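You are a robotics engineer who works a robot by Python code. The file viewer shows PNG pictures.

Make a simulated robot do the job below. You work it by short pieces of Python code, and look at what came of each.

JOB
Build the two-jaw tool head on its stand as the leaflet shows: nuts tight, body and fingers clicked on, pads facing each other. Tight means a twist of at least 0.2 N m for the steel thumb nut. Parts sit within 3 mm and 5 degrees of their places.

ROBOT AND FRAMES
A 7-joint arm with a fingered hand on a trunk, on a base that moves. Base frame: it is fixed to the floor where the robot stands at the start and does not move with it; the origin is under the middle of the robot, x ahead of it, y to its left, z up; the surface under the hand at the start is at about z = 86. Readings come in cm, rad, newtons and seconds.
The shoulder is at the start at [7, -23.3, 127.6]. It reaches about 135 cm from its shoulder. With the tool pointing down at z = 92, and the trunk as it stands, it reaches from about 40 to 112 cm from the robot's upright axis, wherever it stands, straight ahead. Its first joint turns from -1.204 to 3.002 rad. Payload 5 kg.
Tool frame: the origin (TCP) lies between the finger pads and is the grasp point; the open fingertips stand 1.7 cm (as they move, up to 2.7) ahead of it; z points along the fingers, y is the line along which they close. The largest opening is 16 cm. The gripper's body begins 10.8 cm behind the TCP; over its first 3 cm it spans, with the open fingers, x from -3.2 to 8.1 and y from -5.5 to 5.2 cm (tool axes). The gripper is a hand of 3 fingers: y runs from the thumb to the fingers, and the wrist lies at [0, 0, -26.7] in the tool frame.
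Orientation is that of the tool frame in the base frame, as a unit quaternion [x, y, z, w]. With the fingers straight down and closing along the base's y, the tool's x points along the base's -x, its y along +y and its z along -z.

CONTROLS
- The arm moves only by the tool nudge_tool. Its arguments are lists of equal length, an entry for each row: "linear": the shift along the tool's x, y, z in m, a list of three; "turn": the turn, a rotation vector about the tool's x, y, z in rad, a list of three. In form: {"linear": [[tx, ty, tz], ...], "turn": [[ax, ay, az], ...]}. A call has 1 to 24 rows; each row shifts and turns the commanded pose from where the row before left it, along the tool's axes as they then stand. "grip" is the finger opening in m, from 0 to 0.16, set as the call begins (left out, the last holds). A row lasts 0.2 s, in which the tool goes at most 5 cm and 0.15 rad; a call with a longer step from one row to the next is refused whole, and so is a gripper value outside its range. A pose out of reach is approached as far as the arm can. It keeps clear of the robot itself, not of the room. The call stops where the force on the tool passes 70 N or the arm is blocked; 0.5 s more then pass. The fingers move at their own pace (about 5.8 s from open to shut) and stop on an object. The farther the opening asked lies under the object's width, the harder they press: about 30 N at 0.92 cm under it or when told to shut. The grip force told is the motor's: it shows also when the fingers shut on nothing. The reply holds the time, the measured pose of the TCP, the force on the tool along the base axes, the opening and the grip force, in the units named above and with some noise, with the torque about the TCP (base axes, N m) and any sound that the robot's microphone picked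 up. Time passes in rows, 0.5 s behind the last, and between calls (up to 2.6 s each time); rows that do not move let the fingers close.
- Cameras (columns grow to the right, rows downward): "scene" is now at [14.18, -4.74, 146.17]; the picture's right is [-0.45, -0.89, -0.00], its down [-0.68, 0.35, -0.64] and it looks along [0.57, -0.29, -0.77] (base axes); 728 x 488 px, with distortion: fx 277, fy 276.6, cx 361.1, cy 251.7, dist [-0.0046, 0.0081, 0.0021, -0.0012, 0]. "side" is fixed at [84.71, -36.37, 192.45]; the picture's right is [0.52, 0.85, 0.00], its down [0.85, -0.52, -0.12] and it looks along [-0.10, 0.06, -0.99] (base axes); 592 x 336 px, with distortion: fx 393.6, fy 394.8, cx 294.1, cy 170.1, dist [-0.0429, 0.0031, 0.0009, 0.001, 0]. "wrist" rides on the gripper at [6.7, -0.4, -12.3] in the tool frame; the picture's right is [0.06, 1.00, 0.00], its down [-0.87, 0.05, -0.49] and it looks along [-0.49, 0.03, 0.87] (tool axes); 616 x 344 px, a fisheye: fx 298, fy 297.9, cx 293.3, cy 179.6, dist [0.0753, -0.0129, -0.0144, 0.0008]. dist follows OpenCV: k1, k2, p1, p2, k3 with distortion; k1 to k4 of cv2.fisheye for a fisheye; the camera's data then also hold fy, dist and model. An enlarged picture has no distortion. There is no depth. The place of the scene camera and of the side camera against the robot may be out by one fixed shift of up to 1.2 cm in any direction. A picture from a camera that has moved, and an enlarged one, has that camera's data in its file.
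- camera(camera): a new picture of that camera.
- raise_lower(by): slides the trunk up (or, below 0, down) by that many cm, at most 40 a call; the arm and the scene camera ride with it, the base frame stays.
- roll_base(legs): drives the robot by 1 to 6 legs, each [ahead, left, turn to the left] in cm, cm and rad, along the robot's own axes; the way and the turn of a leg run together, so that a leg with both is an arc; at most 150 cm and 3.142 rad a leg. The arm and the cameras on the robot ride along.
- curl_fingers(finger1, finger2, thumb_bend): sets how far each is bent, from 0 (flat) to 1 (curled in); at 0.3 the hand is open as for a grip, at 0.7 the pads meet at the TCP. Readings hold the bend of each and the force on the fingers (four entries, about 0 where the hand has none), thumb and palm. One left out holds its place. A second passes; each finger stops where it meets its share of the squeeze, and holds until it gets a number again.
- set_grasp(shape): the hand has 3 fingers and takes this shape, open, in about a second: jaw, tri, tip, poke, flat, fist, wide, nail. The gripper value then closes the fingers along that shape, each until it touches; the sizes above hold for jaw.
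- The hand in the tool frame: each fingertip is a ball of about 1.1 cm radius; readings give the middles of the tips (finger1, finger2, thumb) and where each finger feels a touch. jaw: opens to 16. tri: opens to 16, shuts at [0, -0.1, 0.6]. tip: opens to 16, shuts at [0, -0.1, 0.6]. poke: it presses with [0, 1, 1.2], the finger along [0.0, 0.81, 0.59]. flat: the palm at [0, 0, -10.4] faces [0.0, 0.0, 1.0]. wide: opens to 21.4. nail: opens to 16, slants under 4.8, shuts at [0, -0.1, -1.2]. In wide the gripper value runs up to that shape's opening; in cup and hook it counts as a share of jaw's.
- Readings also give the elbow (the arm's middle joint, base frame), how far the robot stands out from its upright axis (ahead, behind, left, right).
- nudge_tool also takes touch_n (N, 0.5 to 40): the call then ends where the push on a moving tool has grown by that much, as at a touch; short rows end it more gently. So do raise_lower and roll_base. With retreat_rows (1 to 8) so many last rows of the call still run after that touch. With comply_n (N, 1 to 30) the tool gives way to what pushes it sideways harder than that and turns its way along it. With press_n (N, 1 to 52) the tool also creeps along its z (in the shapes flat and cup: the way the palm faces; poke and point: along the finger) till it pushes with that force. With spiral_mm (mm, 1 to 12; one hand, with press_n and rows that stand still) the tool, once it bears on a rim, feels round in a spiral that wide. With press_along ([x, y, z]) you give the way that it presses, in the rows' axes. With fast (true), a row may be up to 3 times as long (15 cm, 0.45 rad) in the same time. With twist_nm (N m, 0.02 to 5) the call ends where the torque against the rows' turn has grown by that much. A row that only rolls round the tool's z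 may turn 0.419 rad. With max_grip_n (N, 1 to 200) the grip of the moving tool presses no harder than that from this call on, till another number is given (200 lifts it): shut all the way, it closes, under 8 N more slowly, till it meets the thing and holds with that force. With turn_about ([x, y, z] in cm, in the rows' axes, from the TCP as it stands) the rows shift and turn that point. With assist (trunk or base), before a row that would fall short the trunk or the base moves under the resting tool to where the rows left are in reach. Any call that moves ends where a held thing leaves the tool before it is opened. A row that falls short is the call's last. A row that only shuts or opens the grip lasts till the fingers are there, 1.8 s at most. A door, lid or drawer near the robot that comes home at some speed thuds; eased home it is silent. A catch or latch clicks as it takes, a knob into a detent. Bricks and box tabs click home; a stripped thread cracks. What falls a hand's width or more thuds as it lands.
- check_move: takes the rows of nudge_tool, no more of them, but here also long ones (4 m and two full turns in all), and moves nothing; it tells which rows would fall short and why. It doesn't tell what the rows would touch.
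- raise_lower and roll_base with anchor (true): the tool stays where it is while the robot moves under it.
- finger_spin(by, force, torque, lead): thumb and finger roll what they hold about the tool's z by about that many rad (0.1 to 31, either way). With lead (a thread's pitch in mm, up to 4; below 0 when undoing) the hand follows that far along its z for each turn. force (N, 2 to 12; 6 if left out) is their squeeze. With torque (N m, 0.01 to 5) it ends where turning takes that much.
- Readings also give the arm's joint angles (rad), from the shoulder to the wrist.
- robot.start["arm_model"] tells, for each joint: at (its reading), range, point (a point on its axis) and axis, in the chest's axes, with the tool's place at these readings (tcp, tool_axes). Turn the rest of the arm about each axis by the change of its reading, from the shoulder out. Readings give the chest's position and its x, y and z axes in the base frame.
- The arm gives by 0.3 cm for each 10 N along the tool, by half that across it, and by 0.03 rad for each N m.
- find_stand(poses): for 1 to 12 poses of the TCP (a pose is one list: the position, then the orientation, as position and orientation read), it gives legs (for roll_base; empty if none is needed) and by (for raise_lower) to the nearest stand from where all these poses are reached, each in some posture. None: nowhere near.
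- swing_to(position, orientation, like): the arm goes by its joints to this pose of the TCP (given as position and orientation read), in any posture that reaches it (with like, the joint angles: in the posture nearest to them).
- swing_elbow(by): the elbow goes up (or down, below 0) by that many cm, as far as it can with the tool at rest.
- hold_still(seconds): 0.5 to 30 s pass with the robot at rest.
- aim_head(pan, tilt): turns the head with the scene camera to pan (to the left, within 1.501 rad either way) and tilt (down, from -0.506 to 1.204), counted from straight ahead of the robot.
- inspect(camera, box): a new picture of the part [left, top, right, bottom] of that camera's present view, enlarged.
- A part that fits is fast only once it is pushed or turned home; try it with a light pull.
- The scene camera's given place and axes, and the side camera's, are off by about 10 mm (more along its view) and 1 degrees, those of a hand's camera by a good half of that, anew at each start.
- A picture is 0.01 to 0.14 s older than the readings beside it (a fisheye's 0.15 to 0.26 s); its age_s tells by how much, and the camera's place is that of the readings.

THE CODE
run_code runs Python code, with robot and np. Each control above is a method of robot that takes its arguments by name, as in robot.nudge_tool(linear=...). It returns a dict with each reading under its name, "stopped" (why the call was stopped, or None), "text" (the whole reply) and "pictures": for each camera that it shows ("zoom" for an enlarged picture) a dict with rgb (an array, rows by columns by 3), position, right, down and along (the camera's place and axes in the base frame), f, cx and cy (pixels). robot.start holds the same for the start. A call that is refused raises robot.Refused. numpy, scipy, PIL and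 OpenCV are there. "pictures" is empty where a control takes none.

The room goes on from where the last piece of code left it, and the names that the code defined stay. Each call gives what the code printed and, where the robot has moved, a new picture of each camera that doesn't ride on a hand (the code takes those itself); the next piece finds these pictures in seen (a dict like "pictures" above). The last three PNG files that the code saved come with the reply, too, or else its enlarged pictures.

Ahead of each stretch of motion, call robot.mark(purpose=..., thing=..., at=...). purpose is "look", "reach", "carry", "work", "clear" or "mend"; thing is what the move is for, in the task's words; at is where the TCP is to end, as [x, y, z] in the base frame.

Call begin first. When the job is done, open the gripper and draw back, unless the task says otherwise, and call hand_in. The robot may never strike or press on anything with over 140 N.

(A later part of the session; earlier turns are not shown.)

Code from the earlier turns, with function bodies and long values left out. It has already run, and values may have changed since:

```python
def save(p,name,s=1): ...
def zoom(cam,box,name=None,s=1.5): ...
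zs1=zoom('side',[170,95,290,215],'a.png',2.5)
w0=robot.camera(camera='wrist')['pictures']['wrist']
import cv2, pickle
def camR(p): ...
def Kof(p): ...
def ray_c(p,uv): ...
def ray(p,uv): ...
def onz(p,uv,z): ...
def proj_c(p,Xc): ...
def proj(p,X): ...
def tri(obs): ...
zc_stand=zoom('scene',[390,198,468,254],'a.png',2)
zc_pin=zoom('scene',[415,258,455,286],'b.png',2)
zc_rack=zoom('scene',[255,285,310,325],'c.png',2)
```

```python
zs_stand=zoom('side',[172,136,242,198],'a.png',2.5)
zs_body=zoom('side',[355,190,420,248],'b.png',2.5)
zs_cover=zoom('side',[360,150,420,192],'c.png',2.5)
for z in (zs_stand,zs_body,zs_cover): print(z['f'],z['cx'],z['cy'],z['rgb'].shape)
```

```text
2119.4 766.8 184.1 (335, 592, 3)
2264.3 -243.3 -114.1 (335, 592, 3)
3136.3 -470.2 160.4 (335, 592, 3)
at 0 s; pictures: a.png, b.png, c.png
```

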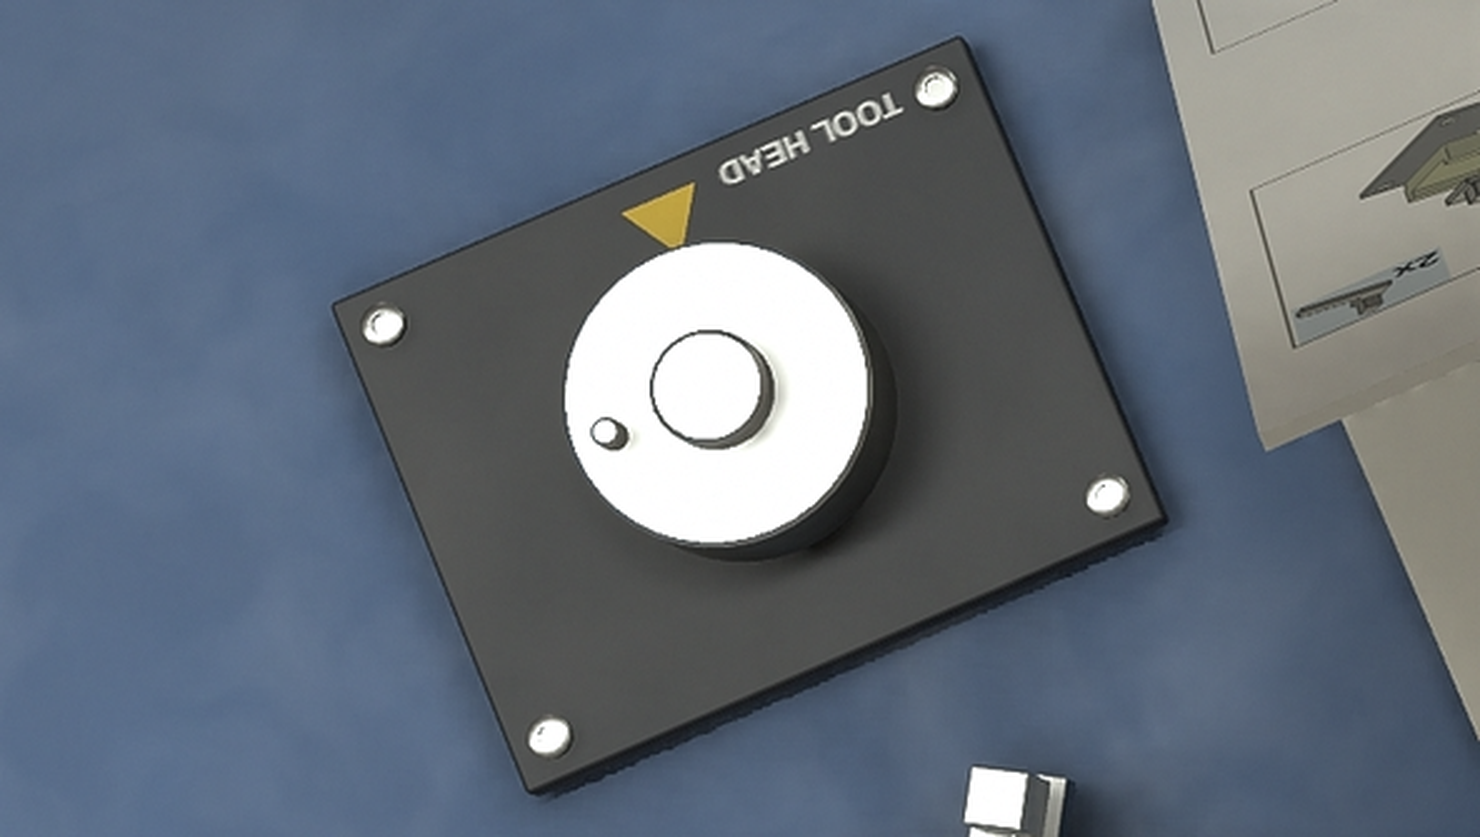

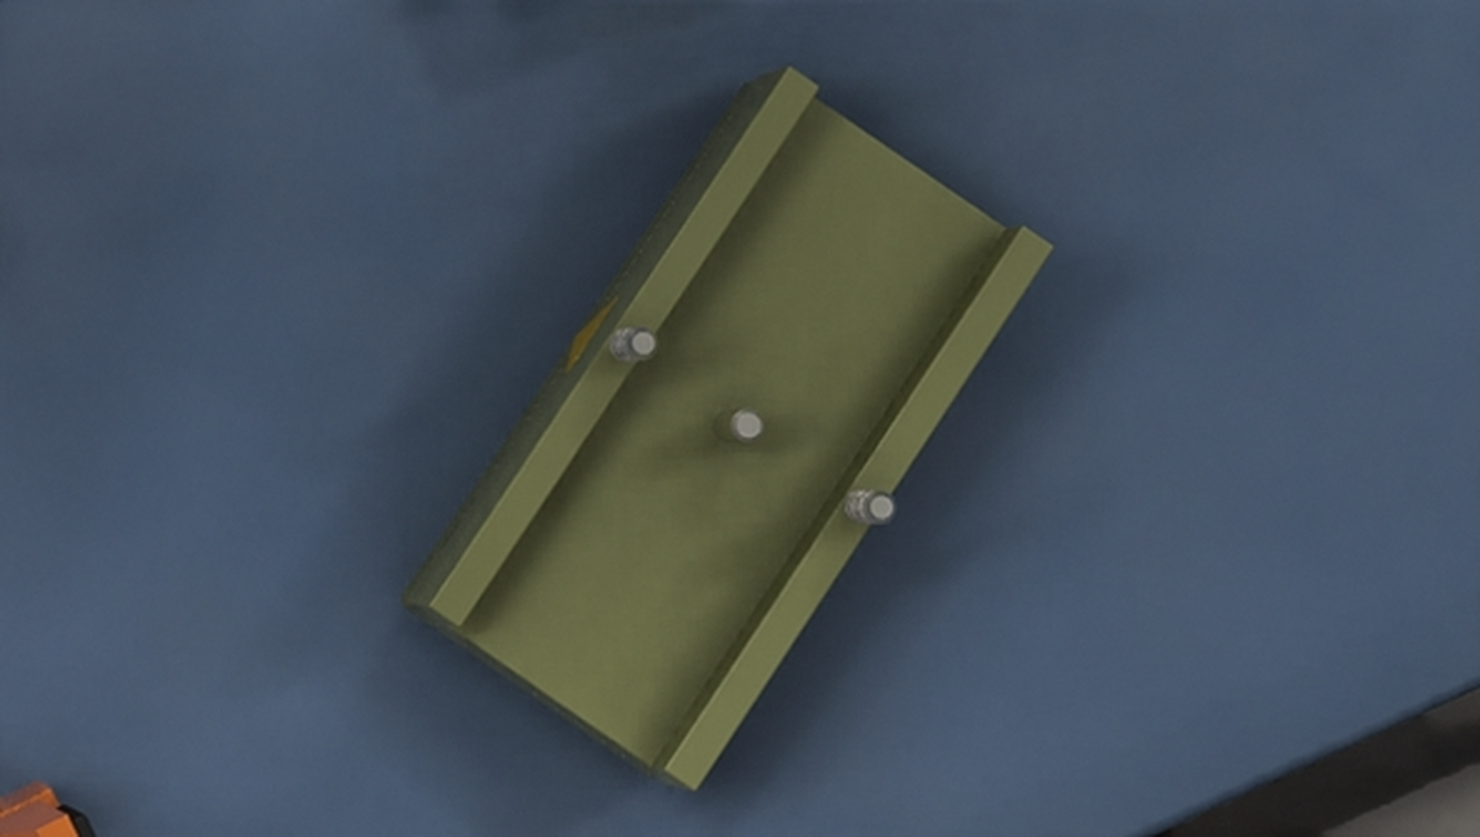

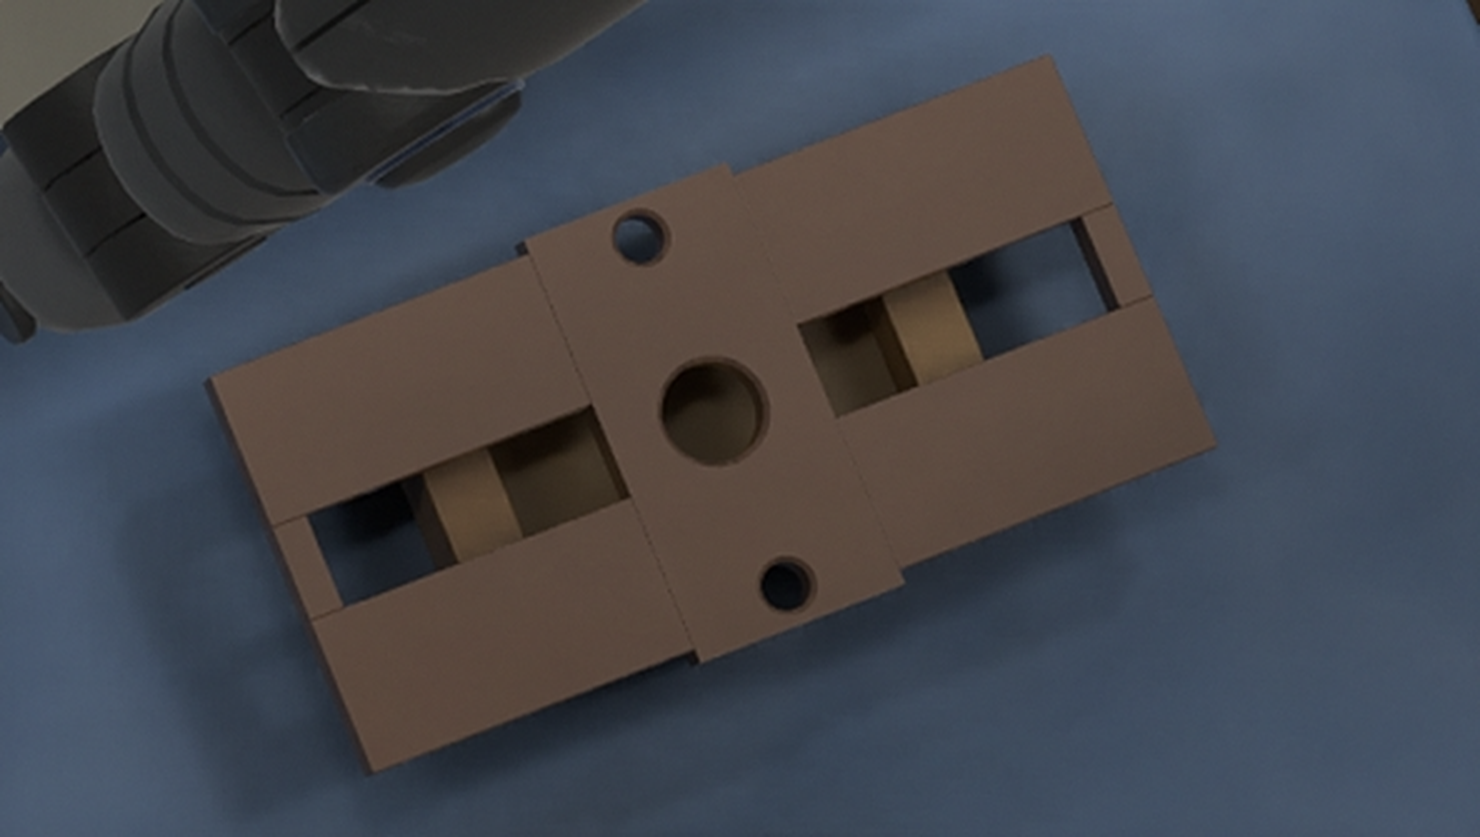

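```python
zs_rack=zoom('side',[212,188,272,240],'a.png',2.5)
zs_fing=zoom('side',[282,198,350,260],'b.png',2.5)
zs_pin=zoom('side',[185,100,225,124],'c.png',2.5)
for z in (zs_rack,zs_fing,zs_pin): print(z['f'],z['cx'],z['cy'],z['rgb'].shape)
```

```text
2529.4 631.6 -114.9 (335, 592, 3)
2125.2 177.3 -150.5 (335, 592, 3)
5420.3 1528.2 968.7 (335, 592, 3)
at 0 s; pictures: a.png, b.png, c.png
```

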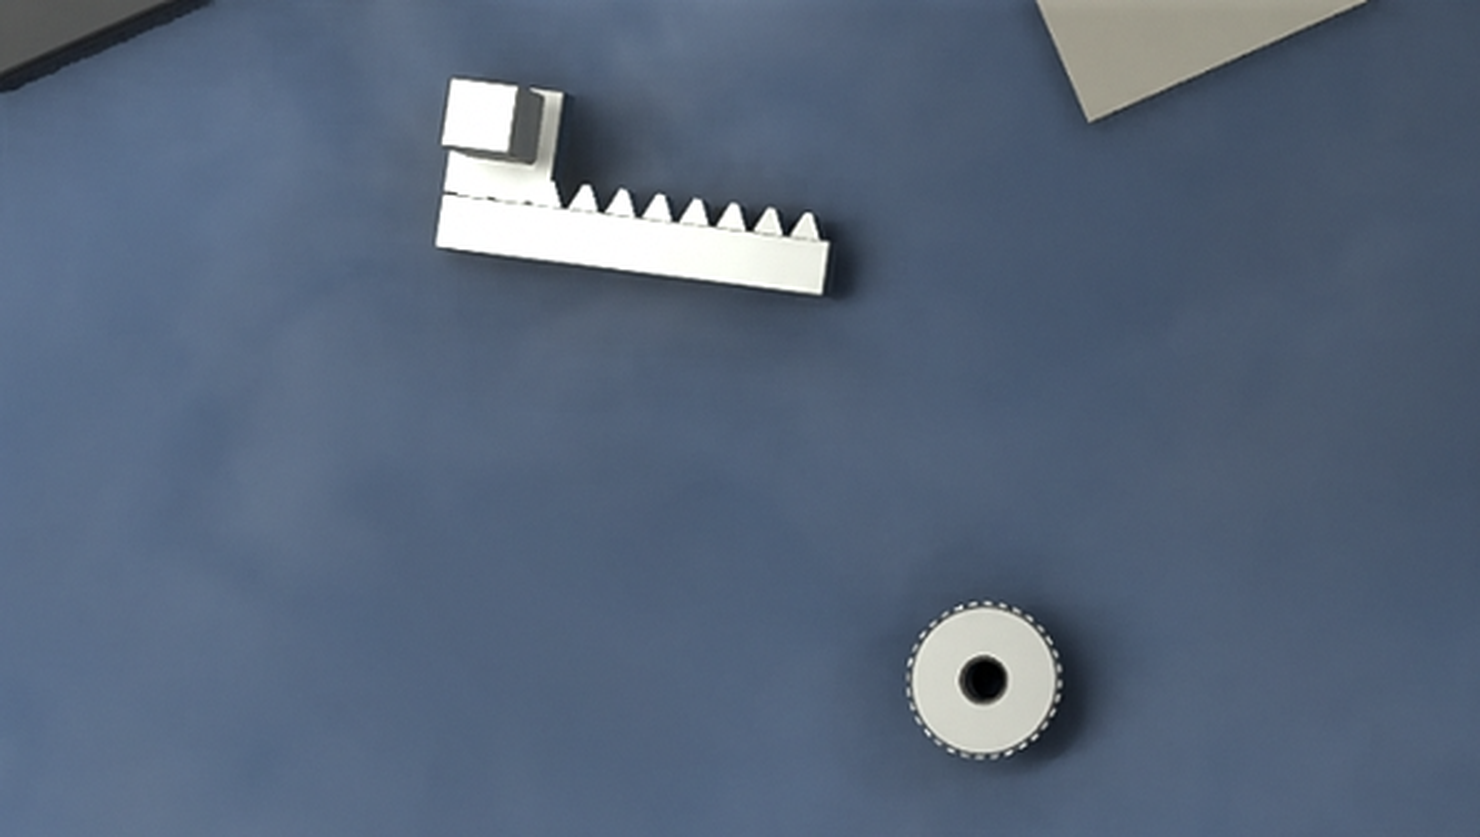

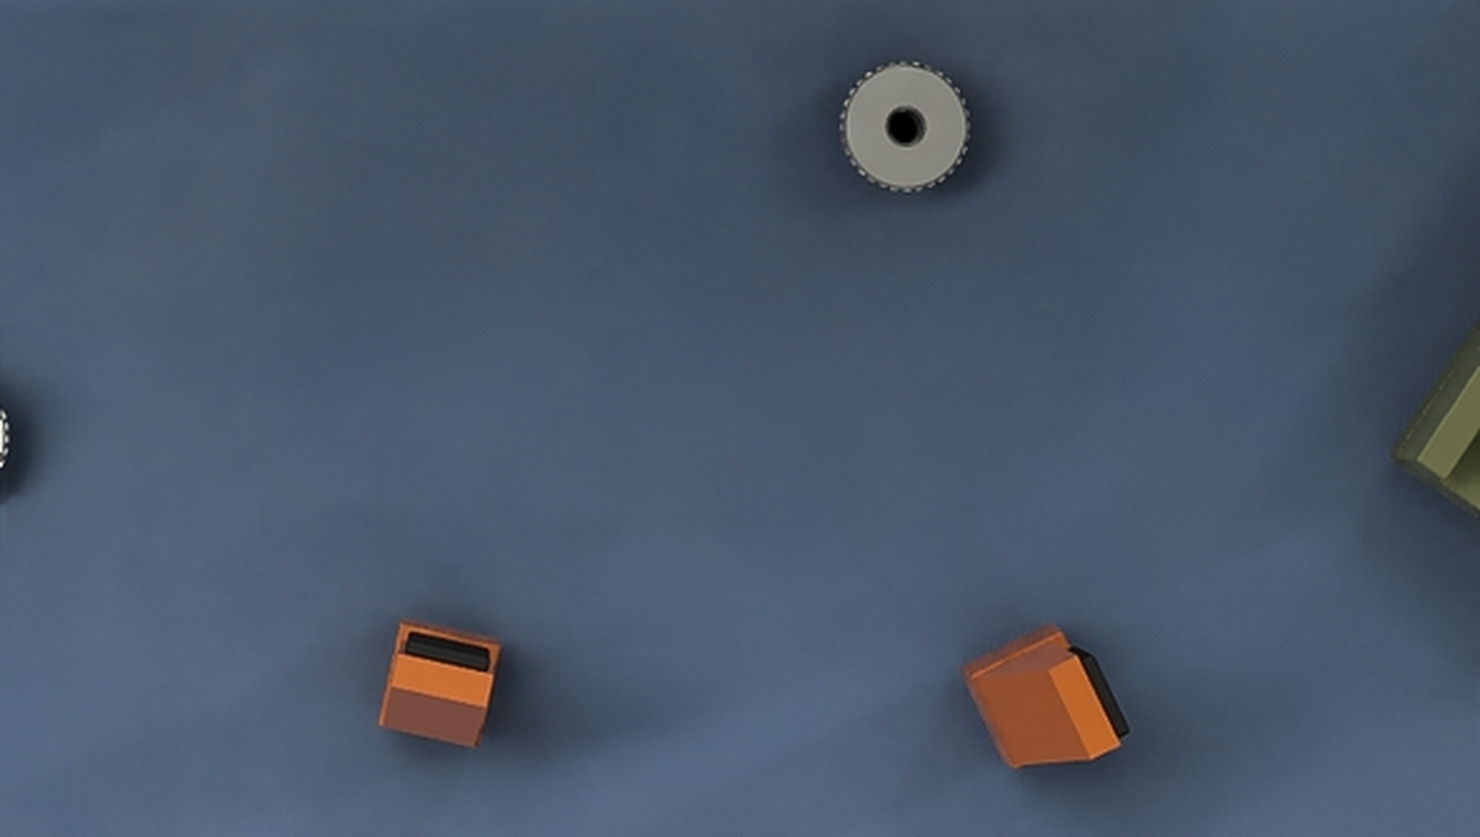

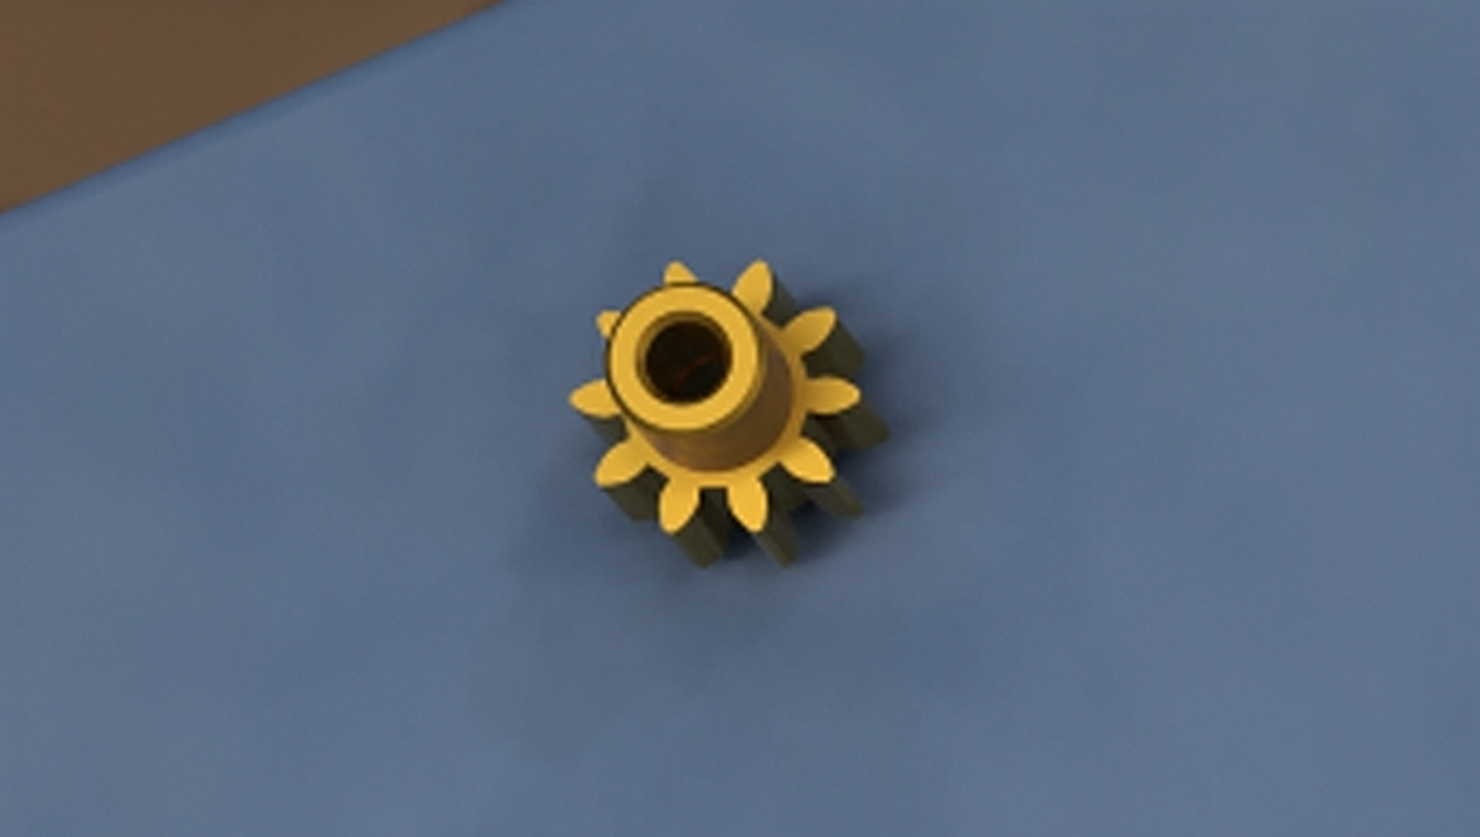

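```python
zw_body=zoom('wrist',[185,150,300,235],'a.png',2.4)
zw_cover=zoom('wrist',[240,85,365,165],'b.png',2.4)
zw_left=zoom('wrist',[5,5,180,175],'c.png',2.4)
for z in (zw_body,zw_cover,zw_left): print({k:v for k,v in z.items() if k!='rgb'},z['rgb'].shape)
```

```text
{'position': array([ 73.09,  -9.82, 123.17]), 'right': array([-0.062,  0.998,  0.002]), 'down': array([0.871, 0.053, 0.489]), 'along': array([ 0.488,  0.032, -0.872]), 'f': 1530.2, 'cx': 581.0, 'cy': 238.1, 'age_s': 0.212} (616, 616, 3)
{'position': array([ 73.09,  -9.82, 123.17]), 'right': array([-0.062,  0.998,  0.002]), 'down': array([0.871, 0.053, 0.489]), 'along': array([ 0.488,  0.032, -0.872]), 'f': 1411.2, 'cx': 261.5, 'cy': 576.1, 'age_s': 0.212} (616, 616, 3)
{'position': array([ 73.09,  -9.82, 123.17]), 'right': array([-0.062,  0.998,  0.002]), 'down': array([0.871, 0.053, 0.489]), 'along': array([ 0.488,  0.032, -0.872]), 'f': 513.7, 'cx': 818.7, 'cy': 559.9, 'age_s': 0.212} (616, 616, 3)
at 0 s; pictures: a.png, b.png, c.png
```

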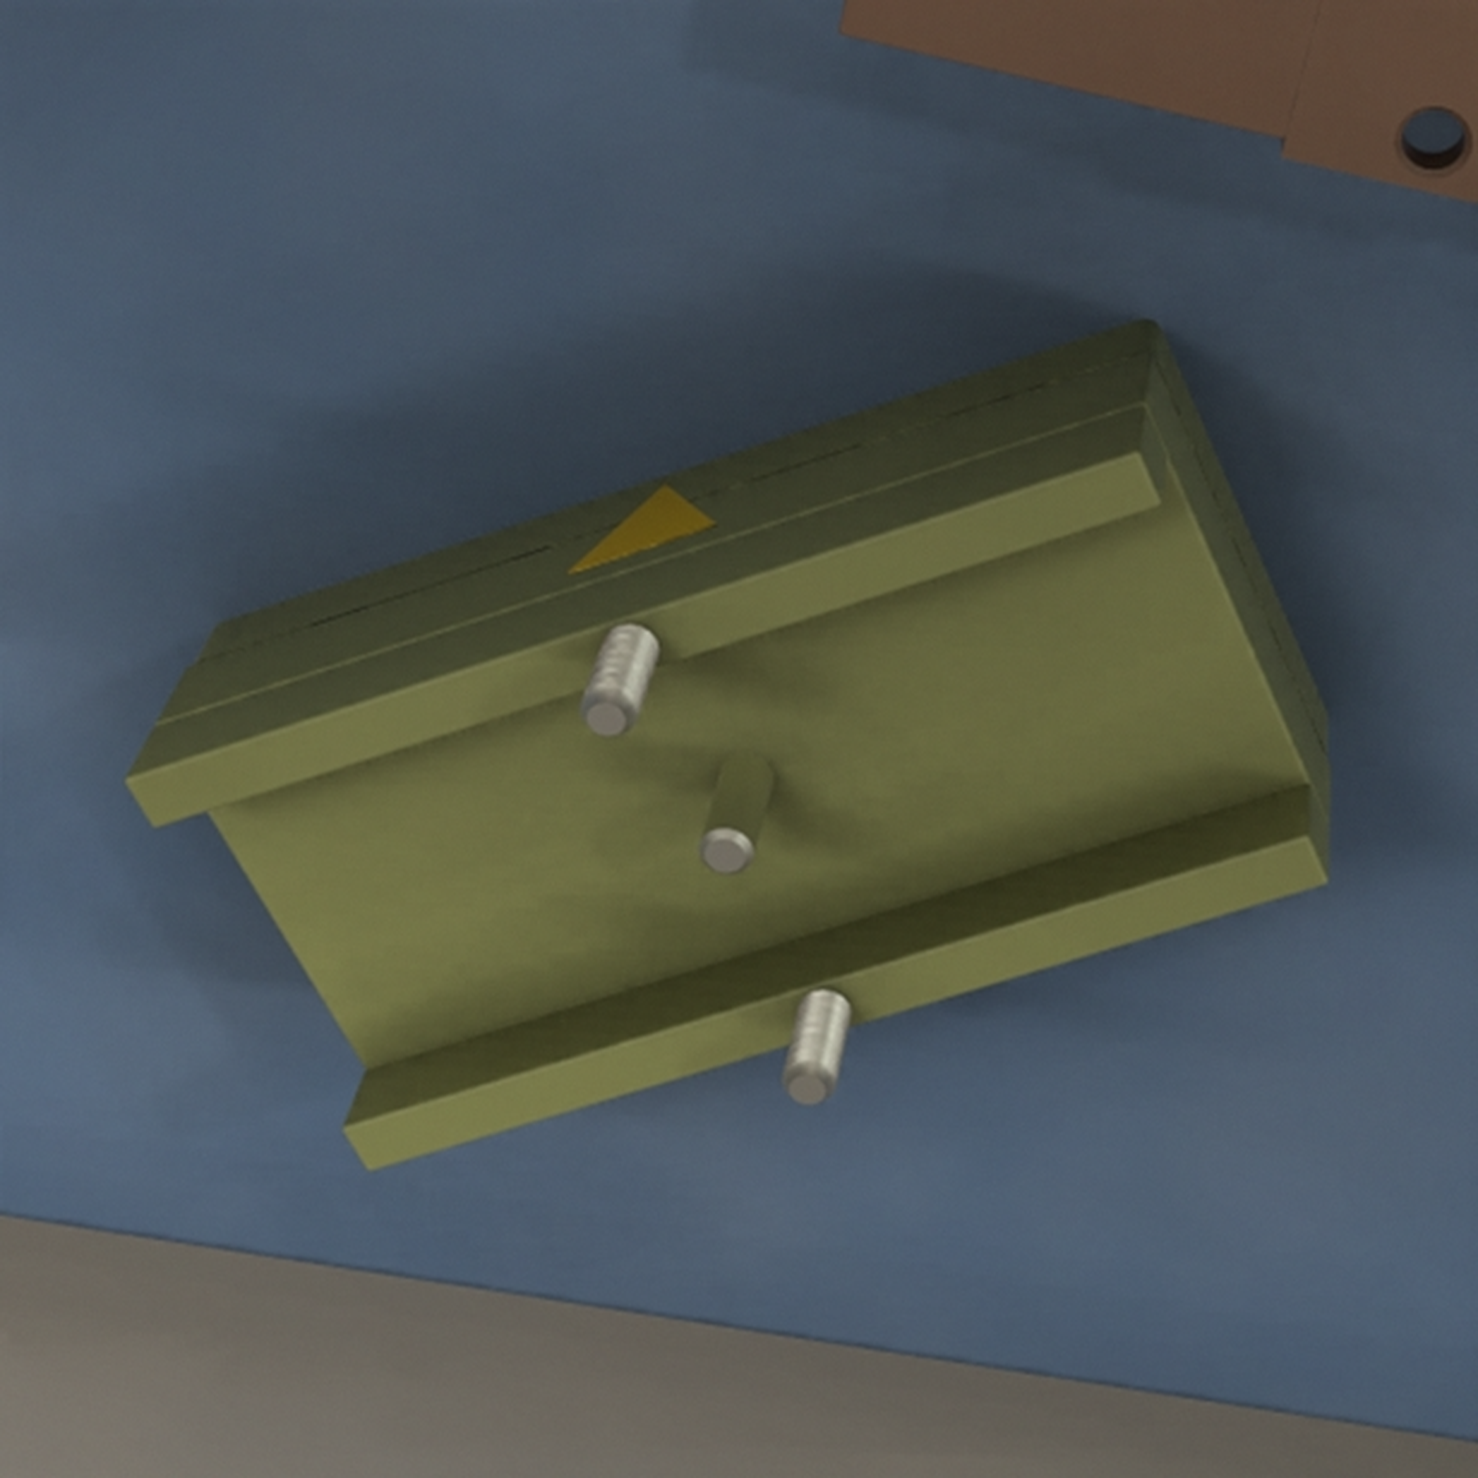

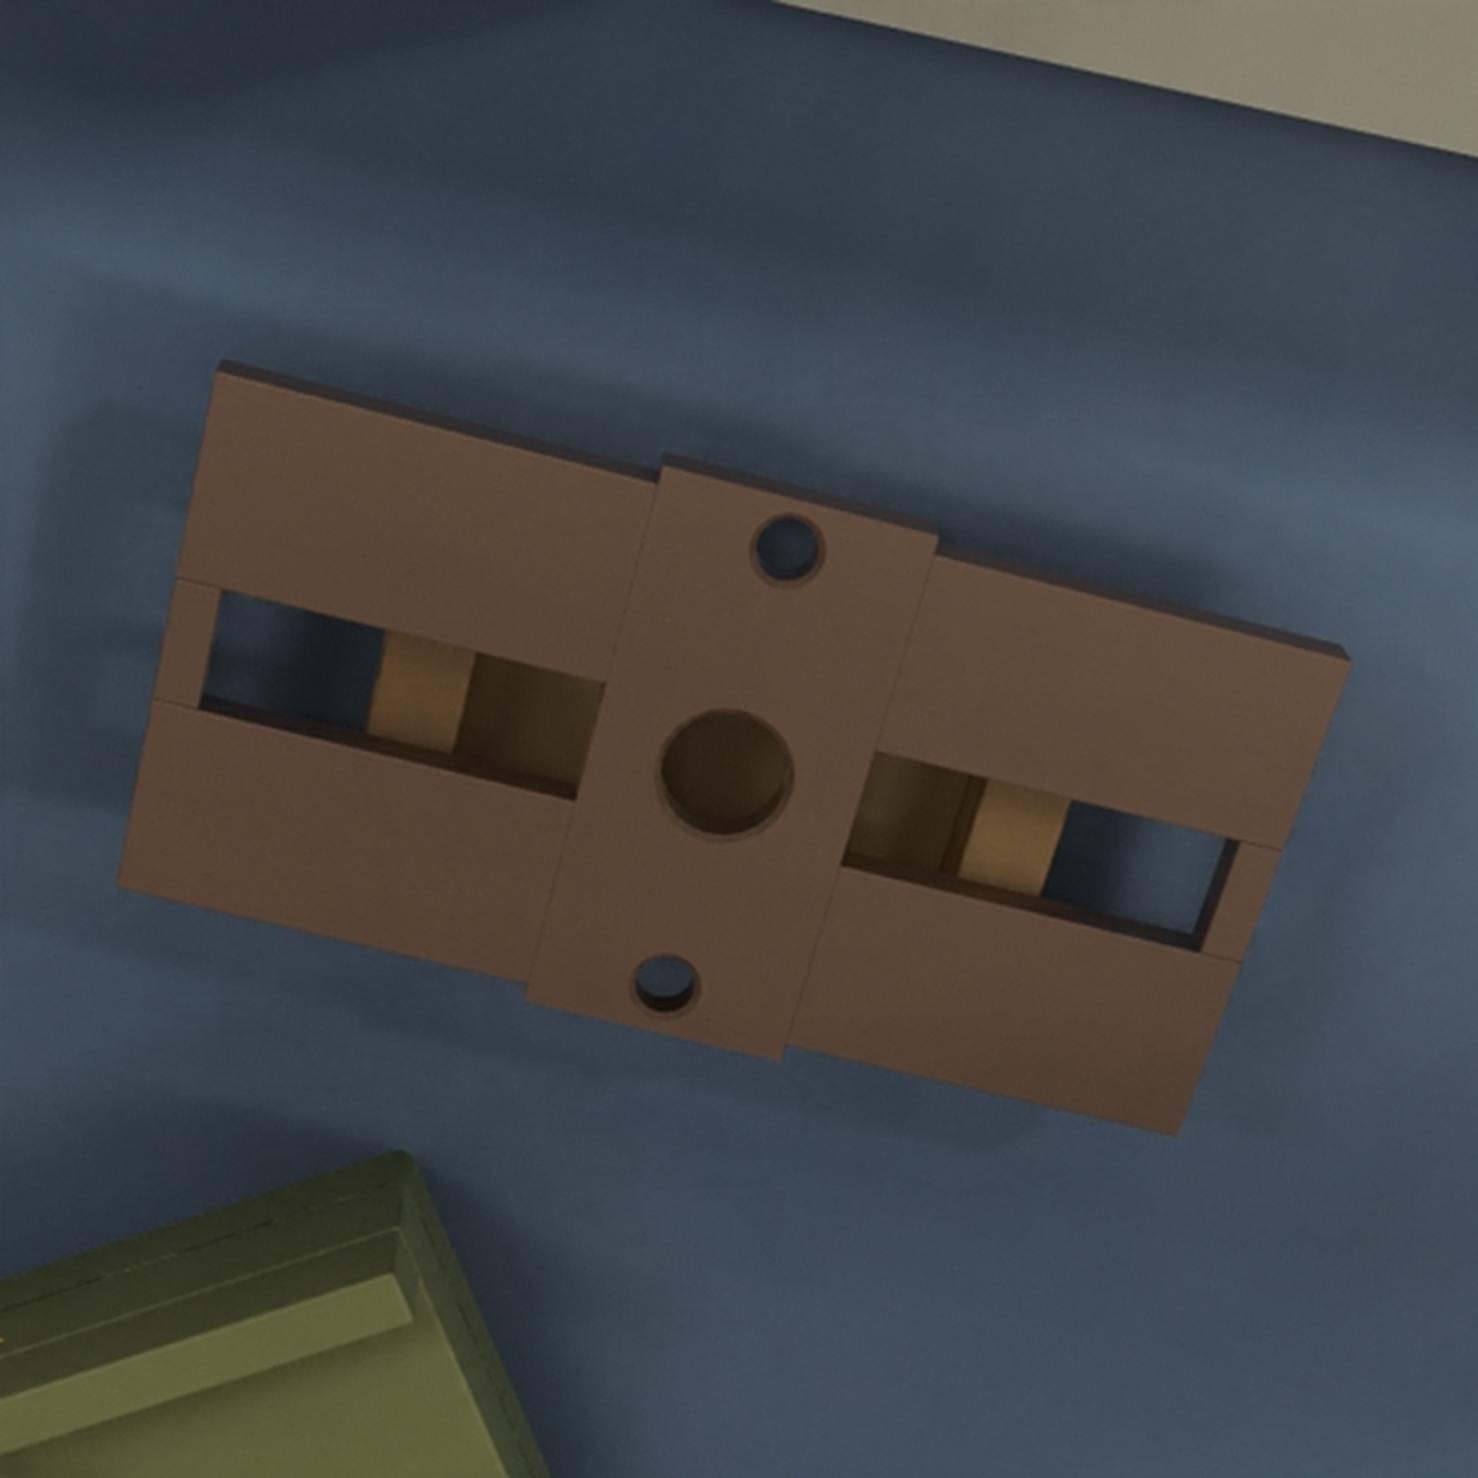

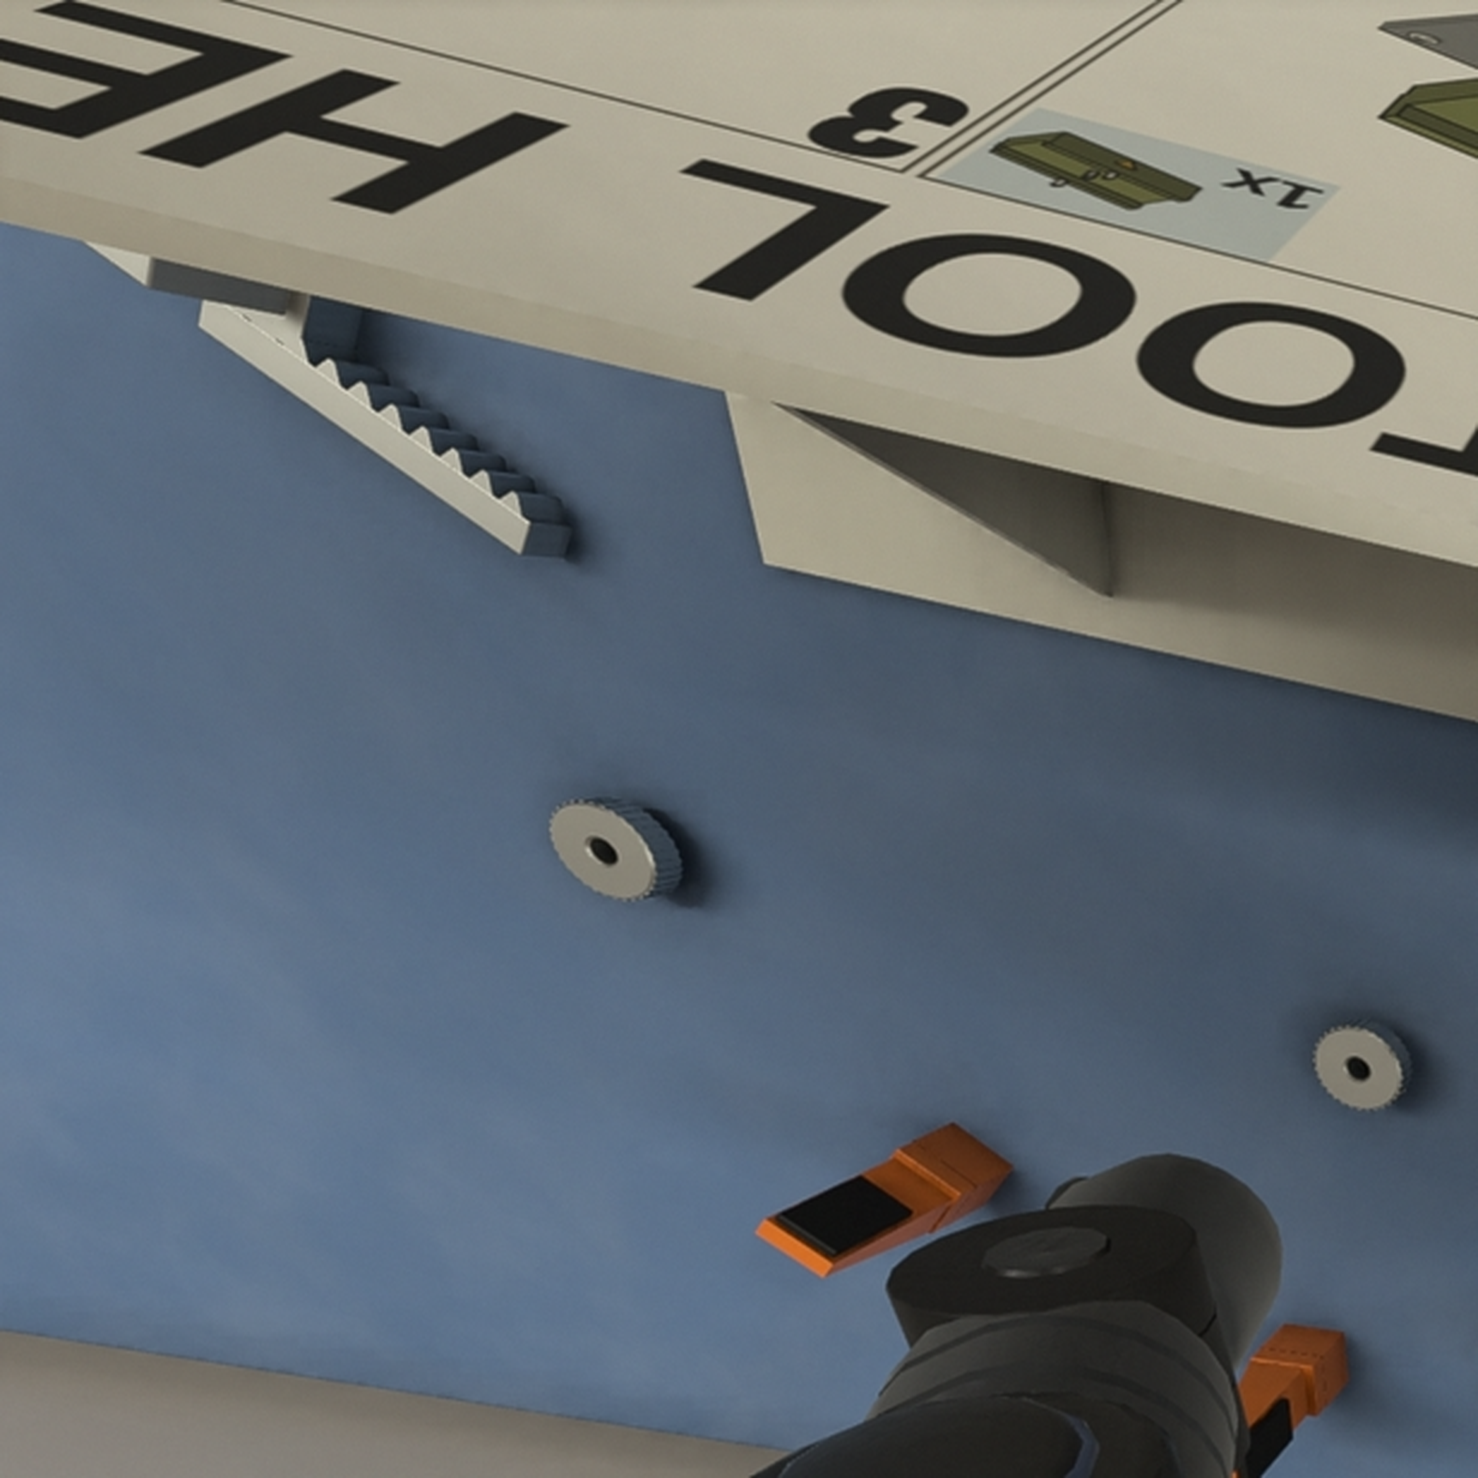

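```python
def P(U,V,s): return [(U+0.5)/s-0.5,(V+0.5)/s-0.5]
sc0=robot.start['pictures']['scene']; sd0=robot.start['pictures']['side']
print('stand')
for n,a,b in [('s1',(936,87),(501,841)),('s2',(383,325),(1149,678)),('s3',(549,736),(896,336)),('s4',(1107,495),(285,479)),('boss',(707,386),(741,443)),('pin',(605,432),(853,424)),
  ('c1',(962,37),(472,897)),('c2',(332,305),(1215,711)),('c3',(527,792),(914,307)),('c4',(1164,518),(222,467))]:
    print(n,*tri([(zs_stand,P(*a,2.5)),(zc_stand,P(*b,2))]))
print('pinion',*tri([(zs_pin,P(684,356,2.5)),(zc_pin,P(771,414,2))]))
print('rackA top',*tri([(zs_rack,P(480,115,2.5)),(zc_stand,P(394,146,2))]))
print('body')
for n,a,b in [('studF',(643,343),(606,717)),('ax',(747,425),(727,853)),('studB',(881,507),(807,1087)),('FL',(790,67),(1138,453)),('FR',(430,606),(126,779)),('BR',(694,790),(371,1170)),('BL',(1053,246),(1327,881))]:
    print(n,*tri([(zs_body,P(*a,2.5)),(zw_body,P(*b,2.4))]))
print('cover')
for n,a,b in [('h1',(642,237),(787,551)),('h0',(715,411),(725,775)),('h2',(788,584),(665,986)),('c1',(213,378),(217,372)),('c2',(1051,54),(1351,660)),('c3',(1216,446),(1179,1135)),('c4',(374,773),(118,886))]:
    print(n,*tri([(zs_cover,P(*a,2.5)),(zw_cover,P(*b,2.4))]))
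print('nutA',*tri([(zs_rack,P(984,680,2.5)),(zw_left,P(601,850,2.4))]))
print('nutB',*tri([(zs_fing,P(905,126,2.5)),(zw_left,P(1357,1067,2.4))]))
print('leaflet foot',*tri([(zs_rack,P(1089,122,2.5)),(zw_left,P(765,563,2.4))]))
print('fingA',*tri([(zs_fing,P(486,707,2.5)),(zw_left,P(824,1276,2.4))]))
print('leaf TR',*tri([(zs1,P(853,518,2.5)),(z0:=sc0,(388.5,145))]))
print('leaf BR',*tri([(zs1,P(788,260,2.5)),(sc0,(401.5,254.5))]))
print('leaf TL',*tri([(w0,P(1090,218,2)),(sc0,(209,174))]))
print('leaf BL',onz(sc0,(250,293),86))
print('rackB',onz(zc_rack,P(706,200,2),89.2),onz(zc_rack,P(470,893,2),86))
print('table', onz(sc0,(233,348),86),onz(sc0,(520,266),86),onz(sd0,(463,226),86),onz(sd0,(0,186),86),onz(sd0,(215,335),86))
print('cabinet',onz(sc0,(104,178),100),onz(sd0,(515,21),100))
```

```text
stand
s1 [ 55.551 -43.343  83.763] [0.6642857166388626, 0.6642987769576647]
s2 [ 53.702 -55.8    83.569] [0.8305035022327928, 0.830514053765906]
s3 [ 62.945 -57.134  83.633] [0.8906944692663498, 0.8907163859690528]
s4 [ 64.785 -44.708  83.808] [0.7524439638548509, 0.7524683425901817]
boss [ 59.239 -50.205  87.085] [0.7589545867370461, 0.7589699406946773]
pin [ 58.912 -52.449  86.842] [0.7615881609549005, 0.761603037021022]
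c1 [ 54.863 -42.344  83.522] [0.6454421628236099, 0.645454594551773]
c2 [ 52.697 -56.546  83.302] [0.8339500650836933, 0.8339596165123173]
c3 [ 63.654 -58.151  83.371] [0.9039711771236033, 0.9039941773679046]
c4 [ 65.773 -43.972  83.585] [0.763422692644731, 0.7634485452971029]
pinion [ 45.229 -42.948  84.867] [0.5944678350245443, 0.5944720654055422]
rackA top [ 69.309 -49.561  86.455] [0.8394032638738437, 0.8394334016974332]
body
studF [ 95.172 -16.716  88.667] [0.5522679275227244, 0.5523185004387338]
ax [ 97.6   -15.653  87.542] [0.4954714899871987, 0.49553037561605445]
studB [ 99.999 -14.612  88.715] [0.4638258833056007, 0.46389031519767016]
FL [ 92.618 -11.089  86.407] [0.4642307024490068, 0.46428196088143464]
FR [ 97.166 -22.466  87.542] [0.6509937475437885, 0.6510468470132105]
BR [102.594 -20.112  87.532] [0.5414109658286204, 0.5414786310127466]
BL [98.047 -8.716 86.619] [0.35552241033388343, 0.35559308241587934]
cover
h1 [84.271 -6.807 83.468] [0.4937347808916247, 0.4937741113602819]
h0 [86.899 -7.365 83.854] [0.4573863028584734, 0.4574297348187534]
h2 [89.466 -7.935 84.323] [0.4318117420849299, 0.4318600091001883]
c1 [ 82.56  -13.359  84.821] [0.7212341352924493, 0.7212729895011055]
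c2 [85.332  0.202 82.082] [0.1957637609498029, 0.19581669151610903]
c3 [91.168 -1.39  83.708] [0.15764047387291583, 0.15773201334683615]
c4 [ 88.452 -14.49   85.133] [0.614297052988882, 0.6143400832817779]
nutA [ 81.175 -46.622  86.888] [1.074769649412323, 1.0748325657346858]
nutB [ 86.146 -27.36   85.879] [0.8929320795274936, 0.8929766954003725]
leaflet foot [ 74.056 -40.33   85.838] [1.072837036669332, 1.0728960611551952]
fingA [ 91.031 -40.222  92.211] [0.9151270864643928, 0.9151817676750715]
leaf TR [ 70.183 -40.276 109.766] [0.65203571341698, 0.652055686928232]
leaf BR [ 55.156 -38.168  83.293] [0.5970284456590172, 0.5970409024099672]
leaf TL [ 74.591   1.561 111.852] [0.5342899088732018, 0.534267890389342]
leaf BL [59.811  3.486 86.   ]
rackB [53.91  -3.645 89.2  ] [49.609  0.687 86.   ]
table [47.383  9.905 86.   ] [ 35.115 -63.916  86.   ] [110.19   1.45  86.  ] [  34.593 -101.745   86.   ] [ 99.684 -69.767  86.   ]
cabinet [105.532  29.459 100.   ] [ 71.723  37.063 100.   ]
at 0 s; pictures: none, as the robot has not moved
```

```python
for i in range(4):
    r=robot.camera(camera='wrist')
    print({k:v for k,v in r.items() if k not in('pictures','text')})
    p=r['pictures']['wrist']; print(p['position'].tolist(),p['right'].tolist(),p['along'].tolist())
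print(r['text'])
zc_hand=zoom('scene',[195,60,315,180],'a.png',2)
zw_th=zoom('wrist',[40,120,170,250],'b.png',1.6)
zw_fi=zoom('wrist',[420,115,550,245],'c.png',1.6)
```

```text
{'stopped': None, 'taken': ''}
[73.09, -9.82, 123.17] [-0.0623, 0.9981, 0.0018] [0.4881, 0.0321, -0.8722]
{'stopped': None, 'taken': ''}
[73.09, -9.82, 123.17] [-0.0623, 0.9981, 0.0018] [0.4881, 0.0321, -0.8722]
{'stopped': None, 'taken': ''}
[73.09, -9.82, 123.17] [-0.0623, 0.9981, 0.0018] [0.4881, 0.0321, -0.8722]
{'stopped': None, 'taken': ''}
[73.09, -9.82, 123.17] [-0.0623, 0.9981, 0.0018] [0.4881, 0.0321, -0.8722]
taken
at 0 s; pictures: a.png, b.png, c.png
```

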